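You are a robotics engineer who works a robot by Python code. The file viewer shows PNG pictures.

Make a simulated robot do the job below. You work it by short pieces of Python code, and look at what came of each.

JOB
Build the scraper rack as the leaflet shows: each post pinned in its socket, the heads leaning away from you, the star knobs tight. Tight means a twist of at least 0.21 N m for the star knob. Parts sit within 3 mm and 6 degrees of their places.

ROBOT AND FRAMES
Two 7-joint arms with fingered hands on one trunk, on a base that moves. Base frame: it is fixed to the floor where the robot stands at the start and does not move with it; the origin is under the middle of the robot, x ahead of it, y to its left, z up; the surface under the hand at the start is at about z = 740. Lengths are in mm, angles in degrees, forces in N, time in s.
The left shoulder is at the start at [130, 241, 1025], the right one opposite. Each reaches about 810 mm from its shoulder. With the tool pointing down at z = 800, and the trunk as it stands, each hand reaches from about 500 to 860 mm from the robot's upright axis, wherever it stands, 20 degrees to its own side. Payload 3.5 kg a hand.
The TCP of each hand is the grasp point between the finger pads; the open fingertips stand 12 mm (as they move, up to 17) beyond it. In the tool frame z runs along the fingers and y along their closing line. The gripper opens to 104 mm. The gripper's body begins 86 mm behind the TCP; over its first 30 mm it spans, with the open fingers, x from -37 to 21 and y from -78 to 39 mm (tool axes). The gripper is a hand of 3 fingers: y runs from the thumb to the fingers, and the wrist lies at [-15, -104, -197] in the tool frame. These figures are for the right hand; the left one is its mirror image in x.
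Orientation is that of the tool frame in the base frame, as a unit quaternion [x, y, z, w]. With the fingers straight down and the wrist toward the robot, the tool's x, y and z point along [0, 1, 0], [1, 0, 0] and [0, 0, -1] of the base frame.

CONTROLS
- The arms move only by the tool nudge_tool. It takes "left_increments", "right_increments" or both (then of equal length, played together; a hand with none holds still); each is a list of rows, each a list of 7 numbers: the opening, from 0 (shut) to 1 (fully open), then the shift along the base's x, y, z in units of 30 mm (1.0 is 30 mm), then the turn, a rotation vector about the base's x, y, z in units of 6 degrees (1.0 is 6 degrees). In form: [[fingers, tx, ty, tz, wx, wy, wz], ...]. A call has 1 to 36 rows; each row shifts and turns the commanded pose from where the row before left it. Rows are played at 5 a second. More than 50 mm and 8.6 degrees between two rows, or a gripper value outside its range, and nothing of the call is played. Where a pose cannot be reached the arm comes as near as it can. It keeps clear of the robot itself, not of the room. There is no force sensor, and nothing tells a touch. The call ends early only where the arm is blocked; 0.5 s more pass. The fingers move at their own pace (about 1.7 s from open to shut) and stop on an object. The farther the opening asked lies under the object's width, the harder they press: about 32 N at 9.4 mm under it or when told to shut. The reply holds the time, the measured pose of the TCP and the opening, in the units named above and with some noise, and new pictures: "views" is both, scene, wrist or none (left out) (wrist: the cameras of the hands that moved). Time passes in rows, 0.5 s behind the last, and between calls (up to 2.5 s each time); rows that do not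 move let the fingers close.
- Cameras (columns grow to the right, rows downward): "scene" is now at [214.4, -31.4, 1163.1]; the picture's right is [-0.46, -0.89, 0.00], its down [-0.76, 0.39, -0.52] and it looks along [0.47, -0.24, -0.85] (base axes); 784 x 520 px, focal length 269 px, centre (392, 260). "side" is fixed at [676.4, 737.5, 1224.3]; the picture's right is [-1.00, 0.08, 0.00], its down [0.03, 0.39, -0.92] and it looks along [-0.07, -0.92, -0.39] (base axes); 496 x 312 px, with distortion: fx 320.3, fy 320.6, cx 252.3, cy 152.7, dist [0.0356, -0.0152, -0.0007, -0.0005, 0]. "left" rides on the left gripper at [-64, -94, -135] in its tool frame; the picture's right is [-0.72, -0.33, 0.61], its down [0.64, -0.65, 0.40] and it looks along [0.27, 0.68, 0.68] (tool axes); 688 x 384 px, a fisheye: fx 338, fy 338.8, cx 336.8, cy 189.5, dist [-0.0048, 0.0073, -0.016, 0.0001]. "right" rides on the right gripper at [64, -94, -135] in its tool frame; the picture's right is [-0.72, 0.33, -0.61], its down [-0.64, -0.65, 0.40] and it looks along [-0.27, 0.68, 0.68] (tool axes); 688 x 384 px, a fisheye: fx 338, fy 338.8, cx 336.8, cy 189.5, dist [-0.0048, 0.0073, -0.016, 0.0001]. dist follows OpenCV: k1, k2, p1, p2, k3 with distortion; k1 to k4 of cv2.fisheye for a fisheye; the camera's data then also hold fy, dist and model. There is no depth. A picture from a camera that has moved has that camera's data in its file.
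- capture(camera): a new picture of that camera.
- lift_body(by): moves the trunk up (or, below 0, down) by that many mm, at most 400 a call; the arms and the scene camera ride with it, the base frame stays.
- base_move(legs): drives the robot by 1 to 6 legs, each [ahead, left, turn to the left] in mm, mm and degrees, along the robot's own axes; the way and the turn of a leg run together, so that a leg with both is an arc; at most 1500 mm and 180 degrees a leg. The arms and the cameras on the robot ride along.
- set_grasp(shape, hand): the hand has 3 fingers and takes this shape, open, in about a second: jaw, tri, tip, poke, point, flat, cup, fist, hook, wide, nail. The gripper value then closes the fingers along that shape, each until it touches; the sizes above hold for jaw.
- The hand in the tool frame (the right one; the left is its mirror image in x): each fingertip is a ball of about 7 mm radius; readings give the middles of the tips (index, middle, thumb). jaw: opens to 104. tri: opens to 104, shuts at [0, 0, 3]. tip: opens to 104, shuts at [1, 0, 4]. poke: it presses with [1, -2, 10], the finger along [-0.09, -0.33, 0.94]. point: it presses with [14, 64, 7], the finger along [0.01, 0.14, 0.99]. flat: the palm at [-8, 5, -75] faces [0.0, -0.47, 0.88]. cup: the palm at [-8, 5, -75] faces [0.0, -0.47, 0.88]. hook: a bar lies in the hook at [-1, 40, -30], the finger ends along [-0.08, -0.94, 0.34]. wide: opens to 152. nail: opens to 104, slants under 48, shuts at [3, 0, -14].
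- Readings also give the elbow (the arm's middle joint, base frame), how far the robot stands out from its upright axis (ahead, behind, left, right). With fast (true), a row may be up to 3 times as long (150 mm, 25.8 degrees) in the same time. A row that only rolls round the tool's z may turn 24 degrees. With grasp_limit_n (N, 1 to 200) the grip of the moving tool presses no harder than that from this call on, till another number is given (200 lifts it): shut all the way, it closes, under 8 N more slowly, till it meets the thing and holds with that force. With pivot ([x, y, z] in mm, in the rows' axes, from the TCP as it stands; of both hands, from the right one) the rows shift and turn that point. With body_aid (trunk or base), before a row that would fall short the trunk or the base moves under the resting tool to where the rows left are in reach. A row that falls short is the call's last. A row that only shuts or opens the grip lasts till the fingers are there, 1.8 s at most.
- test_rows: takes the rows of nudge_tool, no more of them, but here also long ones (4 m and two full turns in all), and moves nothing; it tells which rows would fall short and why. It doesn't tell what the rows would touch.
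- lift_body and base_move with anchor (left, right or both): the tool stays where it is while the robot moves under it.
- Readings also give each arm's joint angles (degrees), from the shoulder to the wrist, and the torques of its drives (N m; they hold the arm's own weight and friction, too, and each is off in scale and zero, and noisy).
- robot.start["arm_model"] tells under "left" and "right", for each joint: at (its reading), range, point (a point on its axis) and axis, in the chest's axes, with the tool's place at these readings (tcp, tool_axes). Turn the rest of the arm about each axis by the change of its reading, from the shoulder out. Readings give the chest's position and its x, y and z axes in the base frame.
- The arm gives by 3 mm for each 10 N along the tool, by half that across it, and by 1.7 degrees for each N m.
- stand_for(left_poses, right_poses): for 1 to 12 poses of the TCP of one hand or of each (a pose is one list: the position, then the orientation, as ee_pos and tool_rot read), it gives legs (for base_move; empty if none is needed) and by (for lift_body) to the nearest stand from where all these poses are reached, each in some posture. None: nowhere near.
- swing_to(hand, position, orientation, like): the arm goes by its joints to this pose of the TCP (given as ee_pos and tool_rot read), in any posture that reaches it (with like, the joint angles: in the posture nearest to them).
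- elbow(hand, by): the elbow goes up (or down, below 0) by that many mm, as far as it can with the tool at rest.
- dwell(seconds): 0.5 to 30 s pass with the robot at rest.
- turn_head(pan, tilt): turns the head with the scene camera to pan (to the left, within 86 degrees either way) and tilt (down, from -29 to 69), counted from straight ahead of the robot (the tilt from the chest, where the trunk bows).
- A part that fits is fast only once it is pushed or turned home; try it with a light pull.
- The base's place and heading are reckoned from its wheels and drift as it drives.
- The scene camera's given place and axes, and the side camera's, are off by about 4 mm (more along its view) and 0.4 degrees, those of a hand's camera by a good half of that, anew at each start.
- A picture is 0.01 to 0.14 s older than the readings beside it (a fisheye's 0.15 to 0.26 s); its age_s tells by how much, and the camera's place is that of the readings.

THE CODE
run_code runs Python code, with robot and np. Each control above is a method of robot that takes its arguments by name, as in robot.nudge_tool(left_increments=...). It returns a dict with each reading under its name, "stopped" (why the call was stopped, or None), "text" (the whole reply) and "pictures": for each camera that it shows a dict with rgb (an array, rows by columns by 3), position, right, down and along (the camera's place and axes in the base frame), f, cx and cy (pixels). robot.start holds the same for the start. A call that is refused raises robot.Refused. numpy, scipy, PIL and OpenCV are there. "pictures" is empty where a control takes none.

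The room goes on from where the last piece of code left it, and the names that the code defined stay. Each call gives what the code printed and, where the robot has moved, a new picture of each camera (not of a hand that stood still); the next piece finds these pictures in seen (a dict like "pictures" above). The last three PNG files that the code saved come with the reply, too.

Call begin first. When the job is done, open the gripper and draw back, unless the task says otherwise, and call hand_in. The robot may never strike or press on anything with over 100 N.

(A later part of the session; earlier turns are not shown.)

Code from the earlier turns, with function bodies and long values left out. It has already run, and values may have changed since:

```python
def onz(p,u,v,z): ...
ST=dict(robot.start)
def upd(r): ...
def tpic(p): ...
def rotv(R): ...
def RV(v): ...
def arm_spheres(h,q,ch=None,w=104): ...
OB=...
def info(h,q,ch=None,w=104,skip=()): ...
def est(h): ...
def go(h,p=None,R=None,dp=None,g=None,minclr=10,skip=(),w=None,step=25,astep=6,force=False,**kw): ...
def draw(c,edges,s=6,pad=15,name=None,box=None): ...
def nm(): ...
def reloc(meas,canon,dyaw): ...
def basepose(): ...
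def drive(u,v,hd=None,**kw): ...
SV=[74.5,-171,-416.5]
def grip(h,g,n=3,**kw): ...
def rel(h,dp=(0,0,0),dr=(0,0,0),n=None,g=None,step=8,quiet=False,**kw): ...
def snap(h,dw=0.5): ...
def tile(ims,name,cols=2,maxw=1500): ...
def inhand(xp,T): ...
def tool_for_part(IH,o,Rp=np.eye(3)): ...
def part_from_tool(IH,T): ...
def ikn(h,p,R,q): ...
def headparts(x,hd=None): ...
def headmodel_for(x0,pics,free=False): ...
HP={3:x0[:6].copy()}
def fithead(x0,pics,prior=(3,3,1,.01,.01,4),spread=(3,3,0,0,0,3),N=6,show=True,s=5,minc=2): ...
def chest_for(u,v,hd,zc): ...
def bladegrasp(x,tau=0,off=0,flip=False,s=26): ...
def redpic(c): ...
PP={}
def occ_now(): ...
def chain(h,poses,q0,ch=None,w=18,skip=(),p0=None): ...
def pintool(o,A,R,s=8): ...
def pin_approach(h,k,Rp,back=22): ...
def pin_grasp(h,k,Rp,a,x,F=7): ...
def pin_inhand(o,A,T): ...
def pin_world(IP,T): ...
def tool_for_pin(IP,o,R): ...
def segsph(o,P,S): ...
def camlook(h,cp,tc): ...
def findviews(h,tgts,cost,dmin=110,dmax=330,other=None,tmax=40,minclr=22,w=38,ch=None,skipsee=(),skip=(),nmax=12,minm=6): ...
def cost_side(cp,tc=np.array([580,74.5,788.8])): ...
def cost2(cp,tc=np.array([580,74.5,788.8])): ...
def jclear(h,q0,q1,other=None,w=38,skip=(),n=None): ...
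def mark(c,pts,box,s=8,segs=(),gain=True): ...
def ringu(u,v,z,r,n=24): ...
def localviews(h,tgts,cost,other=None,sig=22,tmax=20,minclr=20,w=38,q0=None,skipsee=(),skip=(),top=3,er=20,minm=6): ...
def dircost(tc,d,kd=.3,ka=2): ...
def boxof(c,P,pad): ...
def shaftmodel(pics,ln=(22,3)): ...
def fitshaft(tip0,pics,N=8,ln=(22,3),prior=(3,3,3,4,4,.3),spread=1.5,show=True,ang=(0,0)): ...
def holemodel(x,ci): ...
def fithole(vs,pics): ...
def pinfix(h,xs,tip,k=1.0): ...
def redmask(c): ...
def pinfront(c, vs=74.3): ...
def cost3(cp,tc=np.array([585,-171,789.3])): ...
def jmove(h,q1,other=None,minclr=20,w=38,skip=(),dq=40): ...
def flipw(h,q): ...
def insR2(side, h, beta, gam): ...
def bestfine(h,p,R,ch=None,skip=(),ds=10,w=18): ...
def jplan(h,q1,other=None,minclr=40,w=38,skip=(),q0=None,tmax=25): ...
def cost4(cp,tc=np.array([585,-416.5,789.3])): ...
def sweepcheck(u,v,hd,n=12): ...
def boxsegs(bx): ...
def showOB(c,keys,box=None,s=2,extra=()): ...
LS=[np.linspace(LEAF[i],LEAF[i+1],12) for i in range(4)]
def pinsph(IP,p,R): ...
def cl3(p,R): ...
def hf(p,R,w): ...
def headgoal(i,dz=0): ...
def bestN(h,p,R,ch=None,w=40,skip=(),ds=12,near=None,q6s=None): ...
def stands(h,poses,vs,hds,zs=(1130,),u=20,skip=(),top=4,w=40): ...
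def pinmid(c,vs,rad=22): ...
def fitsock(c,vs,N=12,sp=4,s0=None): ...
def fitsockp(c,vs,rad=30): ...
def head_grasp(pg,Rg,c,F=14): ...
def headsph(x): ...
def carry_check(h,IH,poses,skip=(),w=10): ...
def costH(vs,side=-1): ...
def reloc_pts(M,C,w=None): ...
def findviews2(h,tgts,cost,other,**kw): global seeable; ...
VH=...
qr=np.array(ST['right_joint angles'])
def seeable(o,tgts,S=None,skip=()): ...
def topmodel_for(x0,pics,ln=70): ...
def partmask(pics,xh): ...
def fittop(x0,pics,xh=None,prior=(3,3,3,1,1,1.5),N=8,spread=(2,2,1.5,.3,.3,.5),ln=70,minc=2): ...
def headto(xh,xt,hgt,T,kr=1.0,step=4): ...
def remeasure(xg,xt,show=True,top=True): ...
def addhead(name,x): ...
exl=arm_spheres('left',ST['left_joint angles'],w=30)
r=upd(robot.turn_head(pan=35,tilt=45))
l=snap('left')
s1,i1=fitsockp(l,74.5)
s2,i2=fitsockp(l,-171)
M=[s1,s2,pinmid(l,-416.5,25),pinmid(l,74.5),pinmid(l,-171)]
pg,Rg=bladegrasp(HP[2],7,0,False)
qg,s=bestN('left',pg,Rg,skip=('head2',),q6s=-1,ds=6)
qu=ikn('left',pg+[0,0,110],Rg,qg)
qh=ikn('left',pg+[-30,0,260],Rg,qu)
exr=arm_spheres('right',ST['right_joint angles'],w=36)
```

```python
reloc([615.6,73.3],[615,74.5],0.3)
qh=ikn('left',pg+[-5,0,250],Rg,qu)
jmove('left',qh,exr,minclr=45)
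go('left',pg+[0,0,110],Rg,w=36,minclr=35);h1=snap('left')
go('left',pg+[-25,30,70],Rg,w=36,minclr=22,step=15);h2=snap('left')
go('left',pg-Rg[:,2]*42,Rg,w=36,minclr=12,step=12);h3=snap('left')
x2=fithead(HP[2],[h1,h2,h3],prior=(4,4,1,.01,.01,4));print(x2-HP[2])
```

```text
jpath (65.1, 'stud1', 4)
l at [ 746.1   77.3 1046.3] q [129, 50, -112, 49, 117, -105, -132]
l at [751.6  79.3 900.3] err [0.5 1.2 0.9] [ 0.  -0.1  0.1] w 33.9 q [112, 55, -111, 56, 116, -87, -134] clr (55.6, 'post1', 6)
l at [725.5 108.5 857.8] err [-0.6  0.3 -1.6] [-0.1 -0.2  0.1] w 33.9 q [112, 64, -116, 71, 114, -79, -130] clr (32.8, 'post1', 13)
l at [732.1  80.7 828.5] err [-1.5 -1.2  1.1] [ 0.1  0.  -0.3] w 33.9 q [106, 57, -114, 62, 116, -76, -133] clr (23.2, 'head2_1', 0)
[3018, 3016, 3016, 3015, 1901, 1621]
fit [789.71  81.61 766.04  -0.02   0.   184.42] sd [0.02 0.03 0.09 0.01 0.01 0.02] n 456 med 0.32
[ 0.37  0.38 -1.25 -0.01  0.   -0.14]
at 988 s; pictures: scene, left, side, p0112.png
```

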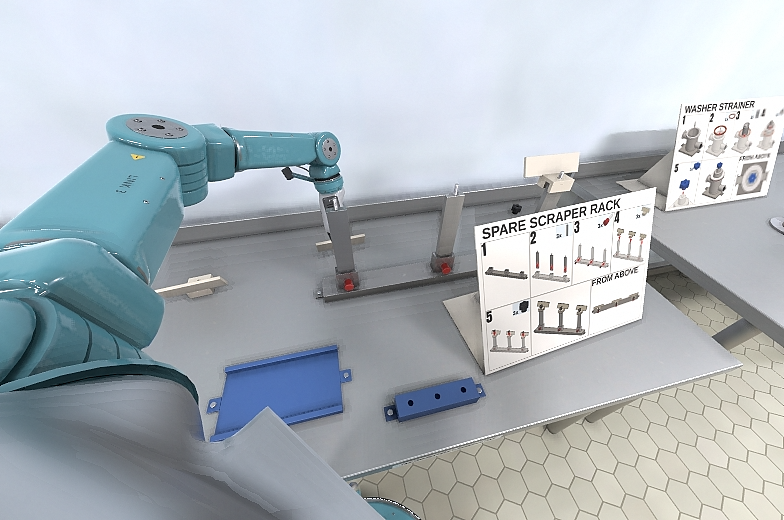

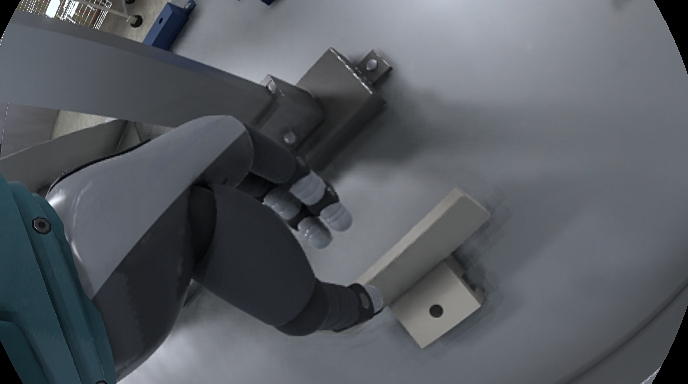

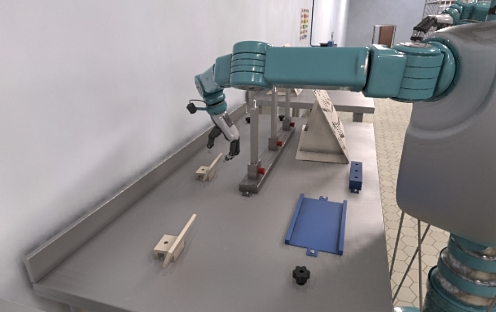

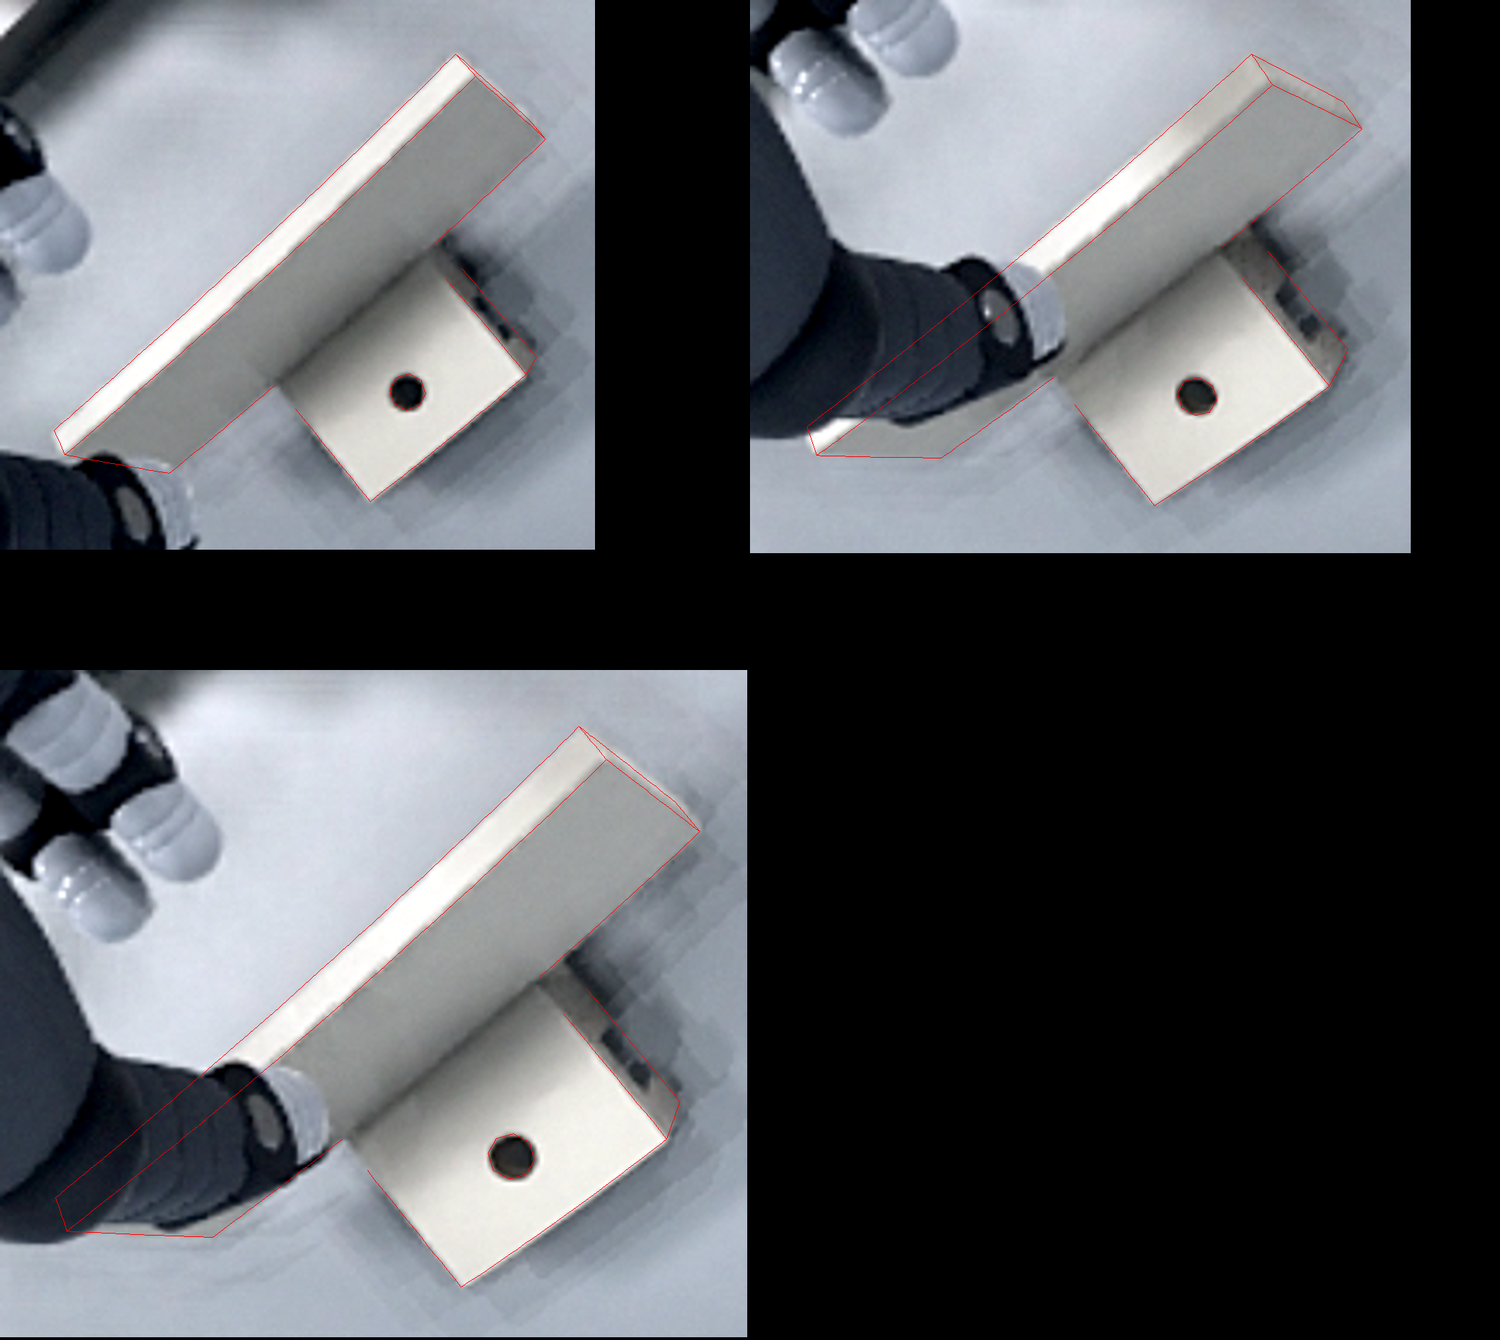

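```python
def head_pick(x,tau,c):
    pg,Rg=bladegrasp(x,tau,0,False)
    a=head_grasp(pg,Rg,c)
    xa=fithead(x,[a],prior=(2,2,.7,.01,.01,2),N=1,show=False);d=(bladegrasp(xa)[0]-a['T'][0])@a['T'][1];print('blade centre in tool',d,a['tips'])
    assert np.abs(d).max()<4
    rel('left',a['T'][1][:,1]*(d[1]+.3),n=1)
    grip('left',0,n=3,grasp_limit_n=14);ag=snap('left',1.0);print(ag['w'],ag['tips'])
    IHg=inhand(xa,ag['T'])
    rel('left',[0,0,14],step=3);al=snap('left',1.0);print(al['w'],al['tips'])
    xl=fithead(part_from_tool(IHg,al['T']),[al],prior=(3,3,3,5,5,5),N=5,spread=(1,1,1,1,1,1),s=7);IHl=inhand(xl,al['T'])
    print(IHg[0],IHl[0],rotv(IHl[1]@IHg[1].T));return IHl
IH=head_pick(x2,7,h3)
```

```text
l at [743.3  80.9 806.8] w 33.9 tq [11.73, 0.14, 4.56, -0.51, 0.12, -0.02, 0.02]
l at [752.1  78.  788.4] w 33.9 tq [11.53, -0.17, 4.3, -1.05, 0.29, -0.22, 0.01]
l width 22.0 tips [[-5.4, 16.8, 4.8], [11.4, 18.6, 3.7], [0.2, -17.8, 2.2]] None
[1060]
fit [789.81  80.95 765.73  -0.03   0.   184.5 ] sd [0.03 0.03 0.08 0.01 0.01 0.04] n 159 med 0.14
blade centre in tool [-0.04  1.32  0.53] [[ -5.4  16.8   4.8]
 [ 11.4  18.6   3.7]
 [  0.2 -18.9   3. ]]
l at [750.3  78.1 788.1] w 21.1 tq [12.12, 1.05, 3.85, -0.68, 0.13, -0.04, 0.07]
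l width 2.7 tips [[-5.1, 8.5, 3.7], [10.7, 9.1, 4.7], [-0.3, -9.4, 2.4]] None
2.7 [[-5.1  8.5  3.7]
 [10.7  9.1  4.7]
 [-0.3 -9.4  2.4]]
l at [750.1  79.1 801.8] w 2.7 tq [11.93, -0.16, 4.33, -0.9, 0.27, -0.17, 0.02]
2.7 [[-5.1  8.5  3.7]
 [ 9.7  9.1  4.6]
 [-1.4 -8.8  3. ]]
[1098, 1097, 1096, 1095, 1077]
fit [ 788.96   82.23  778.85    6.35   -2.51 -175.54] sd [0.03 0.04 0.12 0.22 0.16 0.06] n 181 med 0.44
[ -3.76 -25.76  35.5 ] [ -4.57 -26.24  36.17] [ 4.13  1.72 -0.09]
at 997 s; pictures: scene, left, side, p0113.png
```

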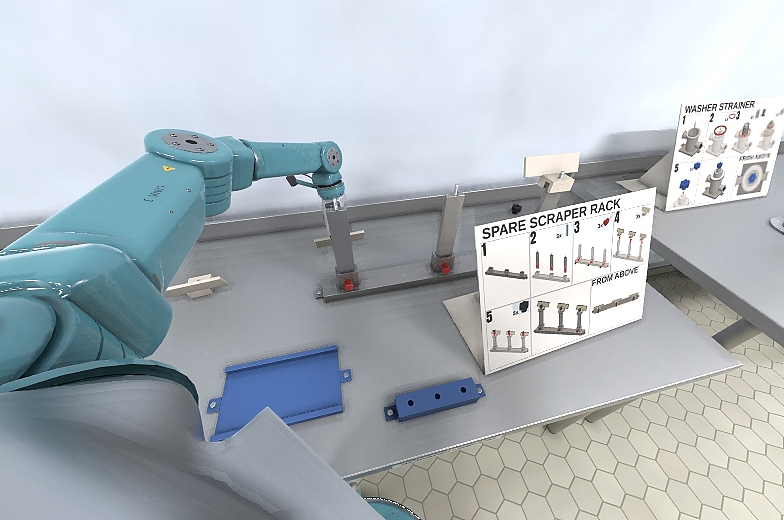

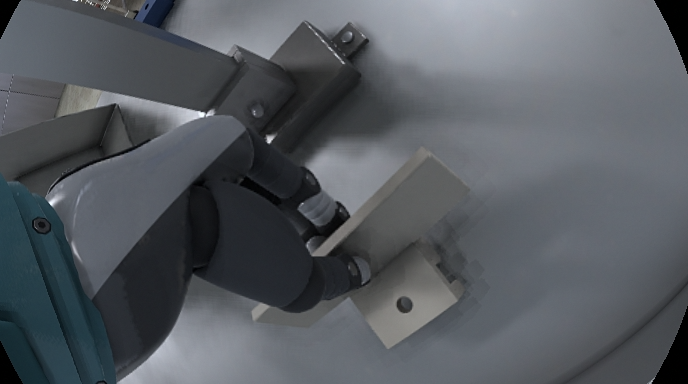

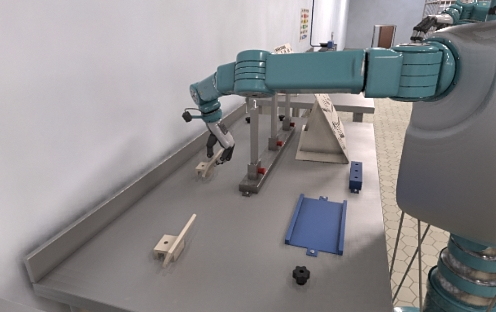

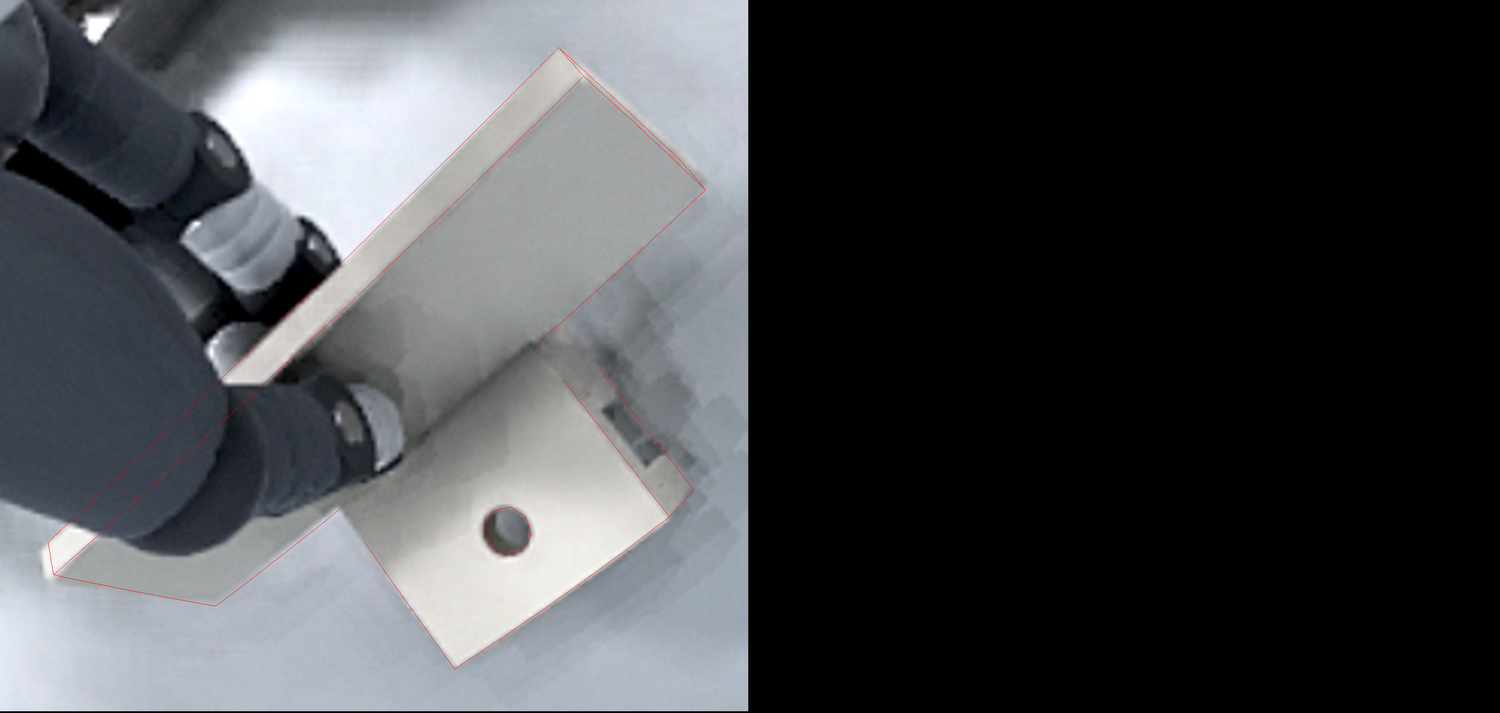

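```python
del OB['head2_0'],OB['head2_1']
IHn=inhand(np.zeros(6),bladegrasp(np.zeros(6),7,0,False));IH=(IH[0]*.3+IHn[0]*.7,IHn[1])
p,R=est('left')
PP_=[(p+[0,0,120],R),(p+[-5,0,240],R),tool_for_part(IH,[730,110,1075],RV([0,0,-135])),tool_for_part(IH,[680,110,1090],RV([0,0,-90])),tool_for_part(IH,[630,80,1095],RV([0,0,-45])),tool_for_part(IH,[580,40,1100])]
carry_check('left',IH,PP_)
```

```text
[750.  79. 921.] {'q': array([ 114.3,   55.4, -110.9,   56.6,  115.3,  -89.4, -132.6]), 'clr': (54.9, 'table', 0), 'm': 26, 'err': 0.1, 'self': 224} part (8.0, 'table', 1)
   [ 745.   79. 1041.] {'q': array([ 126.5,   51.2, -109.2,   49.8,  115.2, -104.6, -131.4]), 'clr': (54.7, 'post1', 6), 'm': 10, 'err': 0.2, 'self': 218} part (91.8, 'wall', 1)
   [ 703.   83. 1097.] {'q': array([ 137.6,   56.6, -110.2,   65.8,  115.2,  -99.5,  -80.6]), 'clr': (70.4, 'stud1', 4), 'm': 11, 'err': 0.2, 'self': 219} part (84.9, 'stud1', 4)
   [ 680.   71. 1112.] {'q': array([ 143.6,   56.4, -114.6,   73.9,  109.3,  -93.2,  -30.7]), 'clr': (92.6, 'stud1', 4), 'm': 16, 'err': 0.2, 'self': 234} part (63.3, 'stud1', 2)
   [ 657.   53. 1117.] {'q': array([ 147.6,   52.6, -120.2,   78.2,  104. ,  -93.9,   18.4]), 'clr': (99.8, 'stud1', 0), 'm': 21, 'err': 0.2, 'self': 229} part (52.3, 'stud1', 0)
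   [ 619.   40. 1122.] {'q': array([ 151.9,   48.5, -125. ,   83.3,  105.9, -101.5,   68.4]), 'clr': (98.7, 'stud1', 7), 'm': 14, 'err': 0.2, 'self': 223} part (53.0, 'stud1', 0)
at 997 s; pictures: none, as the robot has not moved
```

```python
for P in PP_:go('left',*P,w=10,minclr=30,step=18,astep=4)
al=snap('left');xl=fithead(part_from_tool(IH,al['T']),[al],prior=(3,3,3,4,4,4),N=6,spread=(1,1,1,1.5,1.5,1),s=6);IH=inhand(xl,al['T']);print(IH[0],rotv(IH[1]@IHn[1].T),al['tips'])
pp,Rp=tool_for_part(IH,[615,-171,992.5])
for v,hd,z in((-390,-3,1130),(-330,5,1130),(-300,-8,1130)):
    ch=chest_for(15,v,hd,z);q,s=bestN('left',pp+[0,0,45],Rp,ch);print('STAND',v,hd,z,round(s),info('left',q,ch,w=10))
    if q is None:continue
    V_=findviews2('right',[[615,-171,975],[615,-171,1040],[640,-200,1030]],costH(-171),np.vstack([arm_spheres('left',q,ch,10),headsph(headgoal(1,30))+[0,0,0,-6],headsph(headgoal(1,0))+[0,0,0,-6]]),ch=ch,tmax=15,dmin=90,dmax=220,nmax=4,w=36,minclr=22)
```

```text
l at [750.4  78.6 921.3] err [ 0.7 -0.2  0.1] [-0.1 -0.   0.1] w 2.7 q [114, 55, -112, 56, 116, -89, -133] clr (54.5, 'table', 0)
l at [ 744.3   79.  1041.7] err [-0.4  0.2  0.4] [0. 0. 0.] w 3.0 q [124, 51, -108, 50, 114, -104, -132] clr (55.1, 'post1', 6)
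l at [ 702.7   83.1 1096.6] err [-0.1  0.3 -0.6] [-0.2 -0.1 -0.2] w 3.0 q [137, 57, -108, 66, 114, -100, -80] clr (70.3, 'stud1', 4)
l at [ 680.7   70.3 1111.1] err [ 0.6 -1.2 -1.1] [-0.3 -0.1  0.1] w 1.4 q [142, 57, -112, 74, 108, -94, -30] clr (91.9, 'stud1', 4)
l at [ 656.7   53.1 1118.1] err [-0.6  0.3  0.8] [-0.2  0.3 -0. ] w 1.2 q [146, 53, -118, 78, 103, -95, 18] clr (99.0, 'stud1', 0)
l at [ 618.6   39.8 1121.2] err [ 0.1 -0.2 -1. ] [0.4 0.1 0.2] w 1.6 q [149, 50, -120, 83, 104, -104, 69] clr (98.7, 'stud1', 7)
[1125, 1088, 1021, 1016, 1016, 967]
fit [ 579.9    38.09 1098.04    0.37   -2.33   -0.21] sd [0.03 0.05 0.14 0.11 0.1  0.05] n 170 med 0.23
[ -6.35 -25.98  36.14] [-2.52  0.26 -0.24] [[-6.6  6.3  4.2]
 [10.9  7.7  4.1]
 [-1.4 -9.7  3.1]]
STAND -390 -3 1130 75 q=[130, 21, -120, 49, 112, -87, 22] m=27 hand=(48.1, 'stud2', 14) arm=(201.7, 'leaf', 9) self=141 el=[ 390.  -82. 1249.]
0 40 cam [ 611. -273. 1004.] tcp [ 571. -134. 1106.] z [0.44 0.81 0.39] q=[108, -16, -125, 46, -116, -59, 125] m=7 hand=(32.6, 'hd3_0', 26) arm=(22.7, 'leaf', 12) self=55 el=[ 386. -544. 1139.]
1 48 cam [ 606. -290. 1011.] tcp [ 587. -126. 1073.] z [0.54 0.82 0.17] q=[104, -10, -105, 53, 27, 35, -37] m=13 hand=(38.6, 'hd3_1', 27) arm=(35.8, 'leaf', 13) self=66 el=[ 393. -569. 1127.]
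2 48 cam [ 602. -295. 1015.] tcp [ 570. -138. 1089.] z [0.48 0.85 0.23] q=[105, -8, -107, 56, -147, -41, 139] m=15 hand=(37.8, 'hd3_1', 27) arm=(37.1, 'leaf', 13) self=70 el=[ 396. -581. 1132.]
3 55 cam [ 595. -309.  993.] tcp [ 575. -158. 1084.] z [0.49 0.85 0.18] q=[108, -8, -118, 56, -127, -51, 140] m=15 hand=(25.5, 'stud3', 26) arm=(26.1, 'leaf', 13) self=69 el=[ 396. -584. 1143.]
tried 12
STAND -330 5 1130 -99 none
STAND -300 -8 1130 75 q=[132, 20, -121, 55, 114, -86, 32] m=26 hand=(48.0, 'stud2', 14) arm=(207.2, 'wall', 14) self=138 el=[ 411.  -34. 1260.]
0 52 cam [ 608. -289. 1024.] tcp [ 590. -123. 1084.] z [0.56 0.76 0.33] q=[102, 0, -100, 69, 25, 27, -55] m=23 hand=(30.3, 'leaf', 26) arm=(28.6, 'leaf', 13) self=89 el=[ 378. -566. 1121.]
1 52 cam [ 596. -293. 1021.] tcp [ 574. -145. 1116.] z [0.53 0.78 0.34] q=[109, 1, -113, 69, -128, -47, 124] m=24 hand=(33.6, 'leaf', 26) arm=(33.5, 'leaf', 13) self=86 el=[ 377. -571. 1153.]
2 58 cam [ 626. -298. 1014.] tcp [ 567. -152. 1096.] z [0.28 0.94 0.17] q=[95, -8, -85, 39, -2, 72, -12] m=15 hand=(24.7, 'hd3_1', 27) arm=(25.9, 'hd3_1', 14) self=75 el=[ 376. -523. 1093.]
3 58 cam [ 611. -270. 1030.] tcp [ 586.  -97. 1063.] z [0.52 0.81 0.26] q=[102, -4, -99, 65, 4, 26, -41] m=19 hand=(26.2, 'leaf', 21) arm=(34.4, 'leaf', 13) self=79 el=[ 379. -542. 1121.]
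tried 21
at 1013 s; pictures: scene, left, side, p0114.png
```

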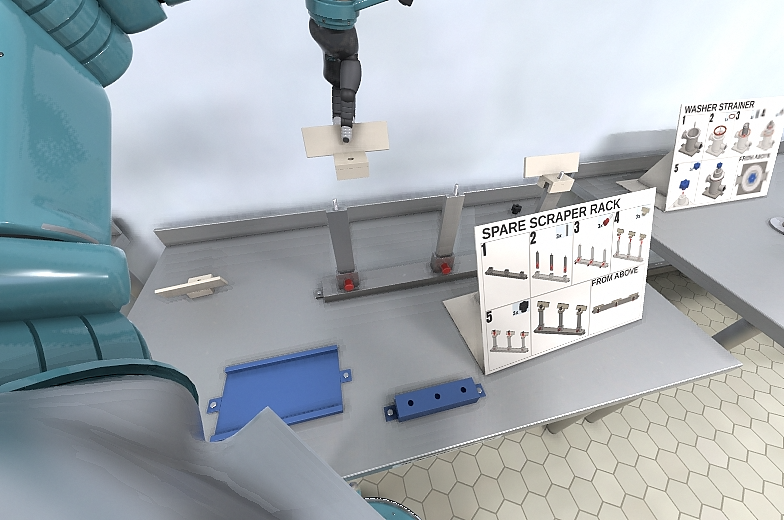

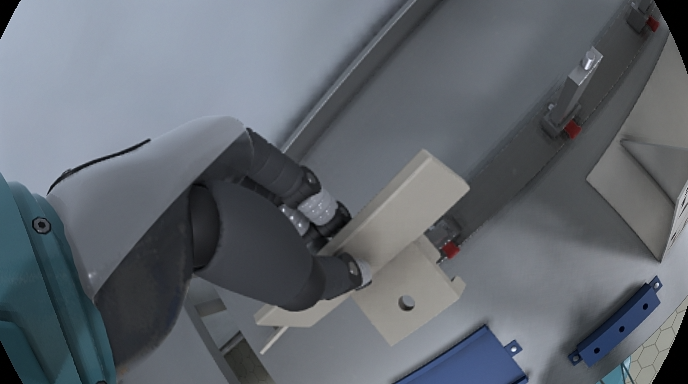

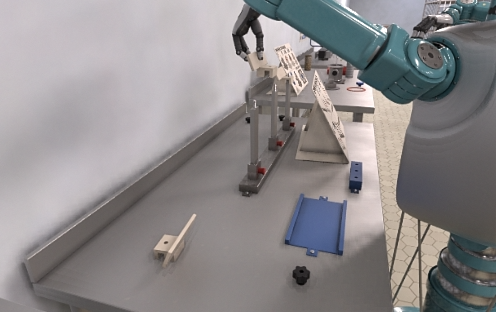

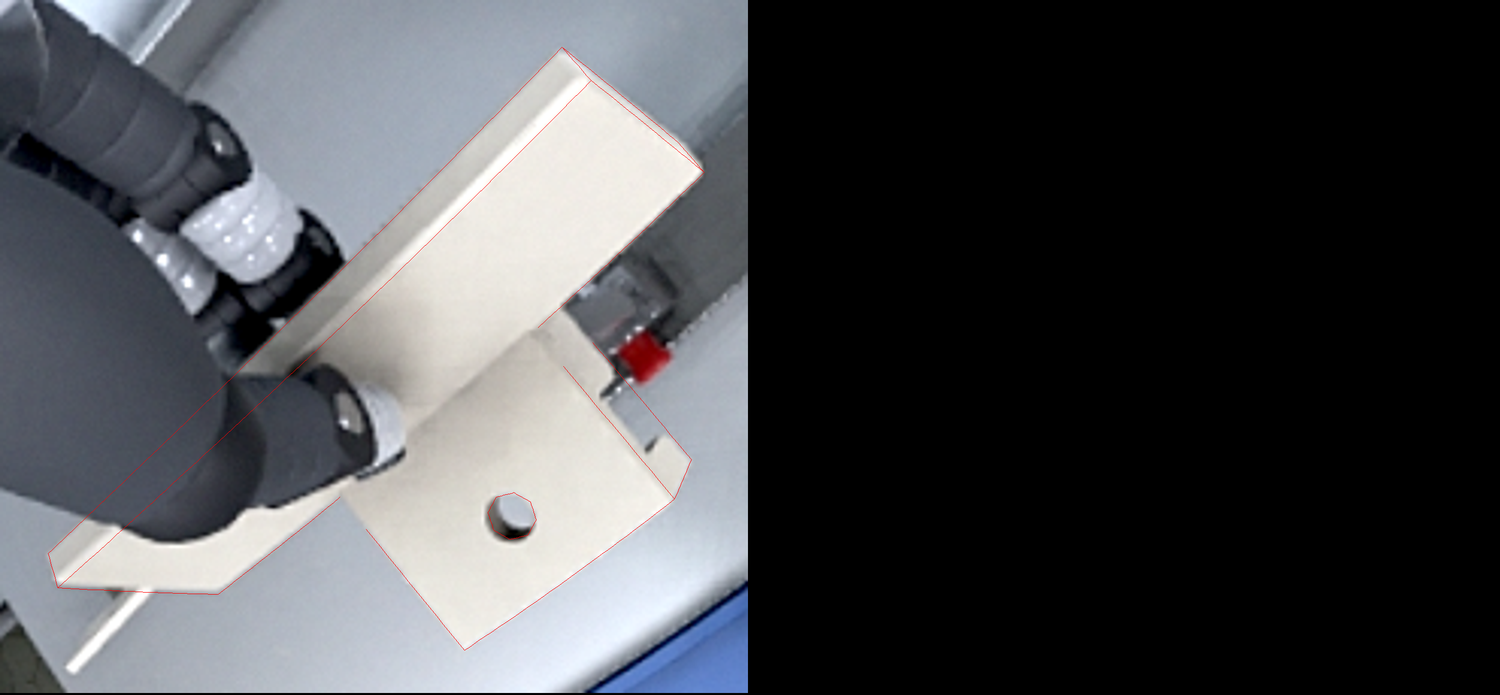

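```python
u0,v0,a0=basepose()
print(sweepcheck(u0,v0,-4))
drive(u0,v0,-4);print(sweepcheck(15,-350,-4));drive(15,-350,-4);print(basepose())
r=upd(robot.turn_head(pan=15,tilt=42));l=snap('left')
tile([showOB(l,['post2','sock2','post1','sock1','sock3','post3','pinholder'],None,2,LS)],nm(),cols=1)
```

```text
{'left': (95.7, 'stud1', 0), 'right': (111.2, 'leaf', 14), 'trunk': 52.7}
l p [ 524.6  502.8 1120.4] z [-0.379, -0.204, -0.903] y [0.642, 0.644, -0.415] w 1.6 q [149, 50, -120, 83, 104, -104, 69] el [ 279.  607. 1276.]
r p [ 449.1  -79.7 1128.6] z [0.052, 0.542, -0.839] y [-0.01, 0.84, 0.542] w 36.8 q [135, 70, -111, 98, -13, 68, 106] el [ 195. -365. 1189.]
base [ 13. 160.] -2.3 chest [  85.  155. 1132.] t 1015.4
{'left': (112.9, 'stud1', 4), 'right': (104.4, 'leaf', 14), 'trunk': 98.8}
l p [ 540.7  -31.3 1121.5] z [-0.387, -0.188, -0.903] y [0.667, 0.62, -0.414] w 1.9 q [149, 50, -120, 83, 104, -104, 69] el [ 298.   77. 1276.]
r p [ 443.3 -610.9 1128.9] z [0.076, 0.54, -0.838] y [0.02, 0.84, 0.543] w 36.8 q [135, 70, -111, 98, -13, 68, 106] el [ 177. -883. 1187.]
base [  14. -355.] -4.5 chest [  86. -362. 1130.] t 1018.7
(np.float64(13.9310443789511), np.float64(-354.85060430406895), np.float64(-4.50304219878338))
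at 1020 s; pictures: scene, right, left, side, p0115.png
```

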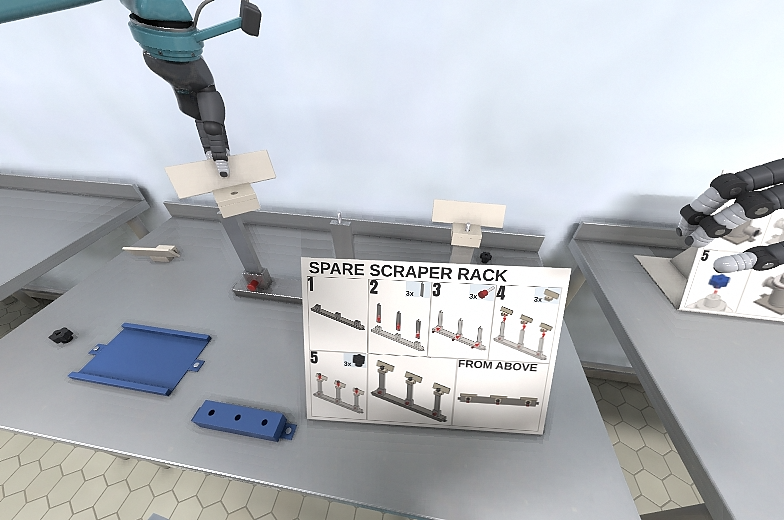

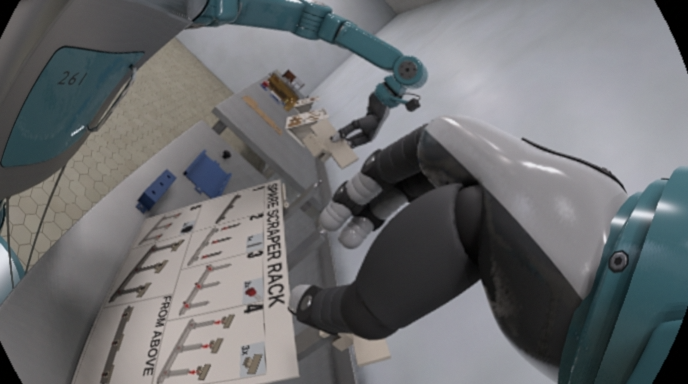

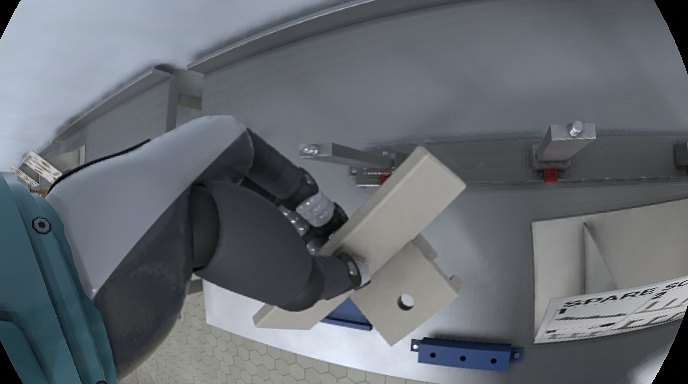

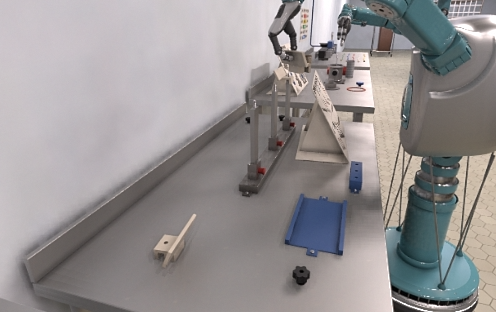

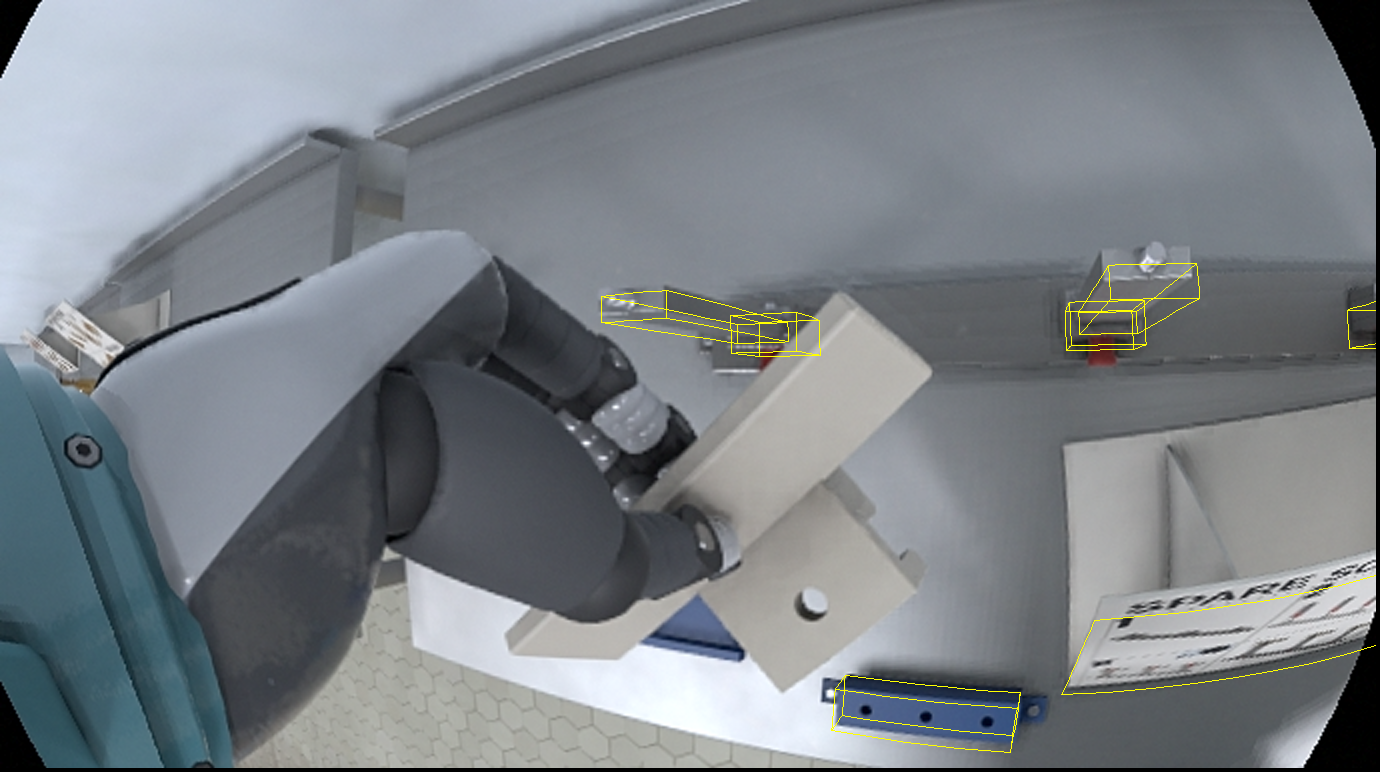

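```python
M=[pinmid(l,-171),onz(l,463,358.5,770.6),onz(l,493.5,361,770.6),onz(l,306,149.5,1010),onz(l,577,125,1010)]
C=[[590,-171],PP['B'][:2],PP['C'][:2],[615,74.5],[615,-171]]
f,fp=reloc_pts(M,C,[3,1,1,.5,1]);print(basepose())
def head_stage(i,IH):
    vs=SV[i];Pa=tool_for_part(IH,[608,vs+55,1090]);Pb=tool_for_part(IH,[612,vs+55,1047])
    carry_check('left',IH,[Pa,Pb,tool_for_part(IH,[615,vs,1044]),tool_for_part(IH,[615,vs,992.5])])
    go('left',*Pa,w=10,minclr=30,astep=4);go('left',*Pb,w=10,minclr=25,step=12)
    qf=ikn('left',*tool_for_part(IH,[615,vs,1000]),ST['left_joint angles']);qf2=ikn('left',*tool_for_part(IH,[615,vs,1045]),ST['left_joint angles'])
    pr,Rr=tool_for_part(IH,[615,vs,992]);qf3=ikn('left',pr-Rr[:,2]*45,Rr,qf)
    return np.vstack([arm_spheres('left',q,w=20) for q in(qf,qf2,qf3,ST['left_joint angles'])]+[headsph(headgoal(i,z))+[0,0,0,-6] for z in(50,25,0)])
exl=head_stage(1,IH)
VH=findviews2('right',[[615,-171,975],[615,-171,1040],[640,-200,1030]],costH(-171),exl,tmax=30,dmin=100,dmax=200,nmax=6,w=36,minclr=26)
qr=np.array(ST['right_joint angles'])
for v in VH:print(jclear('right',qr,v[4],exl))
```

```text
shift [7.13 0.5 ] yaw 1.05 res [[0.8, 0.1], [-0.8, 0.2], [-0.3, 1.3], [-2.9, -5.3], [0.1, 0.8]]
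(np.float64(2.689678460121599), np.float64(-346.4564615592175), np.float64(-5.448060739814377))
   [ 648. -114. 1111.] {'q': array([ 130. ,   21.8, -112.6,   38.7,  106.5,  -95.9,   15.1]), 'clr': (100.8, 'stud2', 0), 'm': 13, 'err': 0.1, 'self': 142} part (57.4, 'stud2', 0)
   [ 652. -114. 1068.] {'q': array([ 127.3,   25.3, -113.3,   46.3,  105.6,  -90.7,   19.3]), 'clr': (70.4, 'stud2', 0), 'm': 19, 'err': 0.0, 'self': 143} part (24.8, 'stud2', 0)
   [ 655. -169. 1065.] {'q': array([ 125.8,   18.1, -112.5,   42.8,  106.5,  -91. ,   23. ]), 'clr': (54.0, 'stud2', 14), 'm': 24, 'err': 0.0, 'self': 130} part (2.5, 'stud2', 0)
   [ 655. -169. 1013.] {'q': array([ 122.5,   21.6, -113.7,   50.9,  104.9,  -84.9,   27.7]), 'clr': (15.9, 'stud2', 14), 'm': 25, 'err': 0.0, 'self': 131} part (-21.0, 'post2', 0)
l at [ 648.5 -113.7 1110.1] err [ 0.8  0.2 -0.9] [-0.   0.   0.2] w 1.9 q [129, 22, -110, 39, 104, -97, 16] clr (100.8, 'stud2', 0)
l at [ 651.7 -114.8 1069.6] err [-0.1 -0.9  1.6] [-0.1 -0.   0.1] w 3.4 q [128, 25, -114, 46, 106, -91, 19] clr (70.4, 'stud2', 0)
0 68 cam [ 633. -291. 1030.] tcp [ 560. -140. 1089.] z [0.28 0.91 0.31] q=[105, -12, -111, 39, 25, 63, -44] m=11 hand=(30.6, 'hd3_1', 27) arm=(41.0, 'leaf', 12) self=62 el=[ 368. -534. 1128.]
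1 71 cam [ 574. -326. 1023.] tcp [ 563. -174. 1114.] z [0.53 0.83 0.16] q=[110, 1, -112, 66, -132, -47, 145] m=24 hand=(43.5, 'hd3_0', 27) arm=(47.3, 'leaf', 13) self=86 el=[ 373. -603. 1159.]
2 71 cam [ 576. -337. 1032.] tcp [ 556. -184. 1119.] z [0.54 0.78 0.3 ] q=[114, 3, -116, 75, -121, -43, 120] m=26 hand=(37.7, 'leaf', 26) arm=(38.8, 'leaf', 14) self=91 el=[ 369. -618. 1178.]
3 73 cam [ 569. -337. 1015.] tcp [ 566. -185. 1107.] z [0.54 0.84 0.11] q=[110, 2, -112, 67, 48, 47, -31] m=25 hand=(34.1, 'hd3_0', 27) arm=(42.0, 'leaf', 13) self=90 el=[ 373. -612. 1156.]
4 80 cam [ 565. -315. 1025.] tcp [ 562. -156. 1105.] z [0.59 0.8  0.14] q=[105, 2, -102, 70, 34, 32, -34] m=25 hand=(39.2, 'leaf', 27) arm=(45.5, 'leaf', 14) self=91 el=[ 374. -607. 1138.]
5 82 cam [ 608. -307. 1048.] tcp [ 551. -143. 1084.] z [0.36 0.92 0.16] q=[104, -4, -97, 58, -1, 45, -26] m=19 hand=(33.4, 'leaf', 6) arm=(62.4, 'leaf', 12) self=79 el=[ 374. -578. 1132.]
tried 72
(-8.4, 'hd3_1', 27)
(np.float64(-1.6), 'other', 0)
(10.2, 'stud3', 27)
(20.4, 'hd3_0', 27)
(30.0, 'stud3', 27)
(23.8, 'stud3', 27)
at 1025 s; pictures: scene, left, side
```

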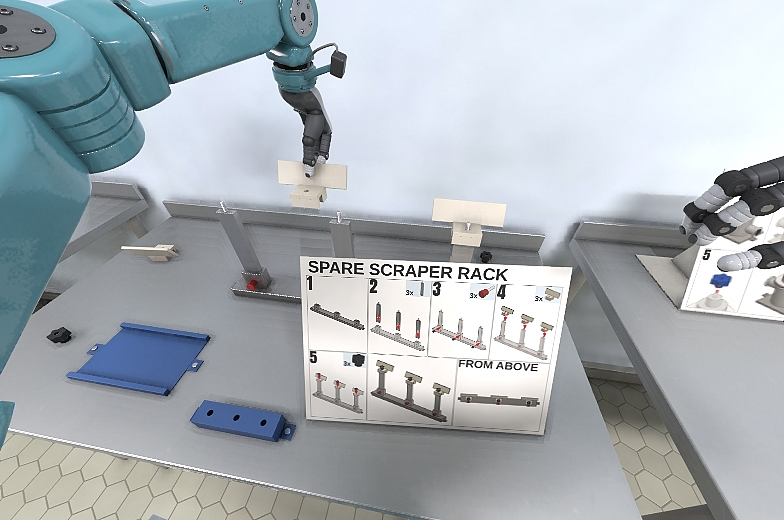

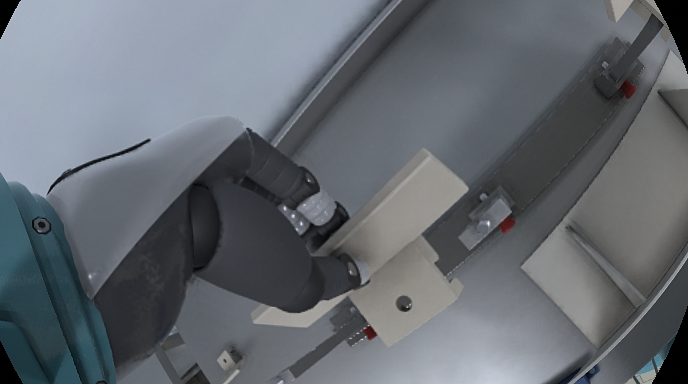

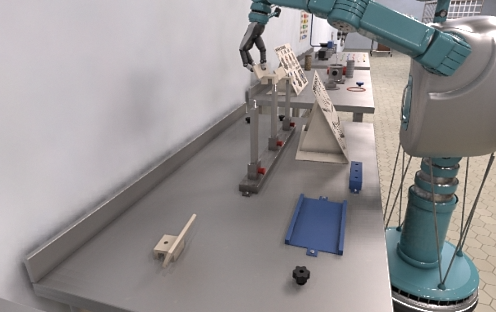

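```python
W=jplan('right',VH[4][4],exl,minclr=36,w=36,tmax=8)
for q in W:jmove('right',q,exl,minclr=28,w=36,dq=30)
Qs=localviews('right',[[615,-171,975],[615,-171,1040],[640,-200,1030]],dircost([615,-171,1005],[0,-1,0],kd=.15),exl,tmax=12,minclr=30,w=36,skipsee=('stud','post','nosph'),sig=8)
jmove('right',Qs[0],exl,minclr=25,w=36,dq=25)
def first_measure(i,IH):
    r1=snap('right');l2=snap('left')
    xh=fithead(part_from_tool(IH,l2['T']),[l2,r1],prior=(3,3,3,3,3,3),N=6,spread=(1,1,1,1,1,1),show=False);mh=headmodel_for(xh,[l2,r1])
    xt,mt=fittop([615,SV[i],986,0,0,0],[l2,r1],xh,N=12)
    tile([draw(c,mh(xh,k)+mt(xt,k),s=5,pad=8) for k,c in enumerate([l2,r1])],nm());return xh,xt,l2,r1
xh,xt,l2,r1=first_measure(1,IH)
```

```text
via [ 138.   40. -112.  101.   -7.   79.   52.] [ 370. -459. 1110.] (np.float64(98.0), 'self', 0) (np.float64(36.1), 'other', 0)
jpath (np.float64(98.0), 'self', 0)
r at [ 369.7 -458.4 1112.1] q [135, 41, -109, 101, -10, 80, 54]
jpath (np.float64(36.0), 'other', 0)
r at [ 562.7 -153.8 1111.8] q [105, 2, -101, 70, 32, 32, -32]
41 cam [ 602. -304. 1015.] uv [163. 205.] [101, -4, -101, 59, 18, 38, -38] (30.8, 'leaf', 42)
43 cam [ 600. -298. 1016.] uv [160. 226.] [99, -5, -97, 56, 9, 40, -28] (np.float64(31.1), 'other', 0)
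43 cam [ 606. -303. 1022.] uv [172. 178.] [100, -3, -100, 60, 16, 36, -43] (30.4, 'leaf', 42)
jpath (30.8, 'leaf', 42)
r at [ 571.4 -141.3 1078.9] q [101, -4, -102, 59, 19, 39, -39]
[1822, 1809, 1797, 1756, 1742, 1213]
fit [ 612.92 -116.35 1049.05    2.1     1.06    0.68] sd [0.03 0.03 0.03 0.04 0.04 0.03] n 265 med 0.28
[725, 722, 715, 706, 699, 697, 686, 639, 621, 488, 471, 458]
fit [ 614.95 -171.12  986.37    1.03    0.35    0.85] sd [0.02 0.07 0.04 0.11 0.05 0.09] n 94 med 0.28
at 1035 s; pictures: scene, right, side, p0116.png
```

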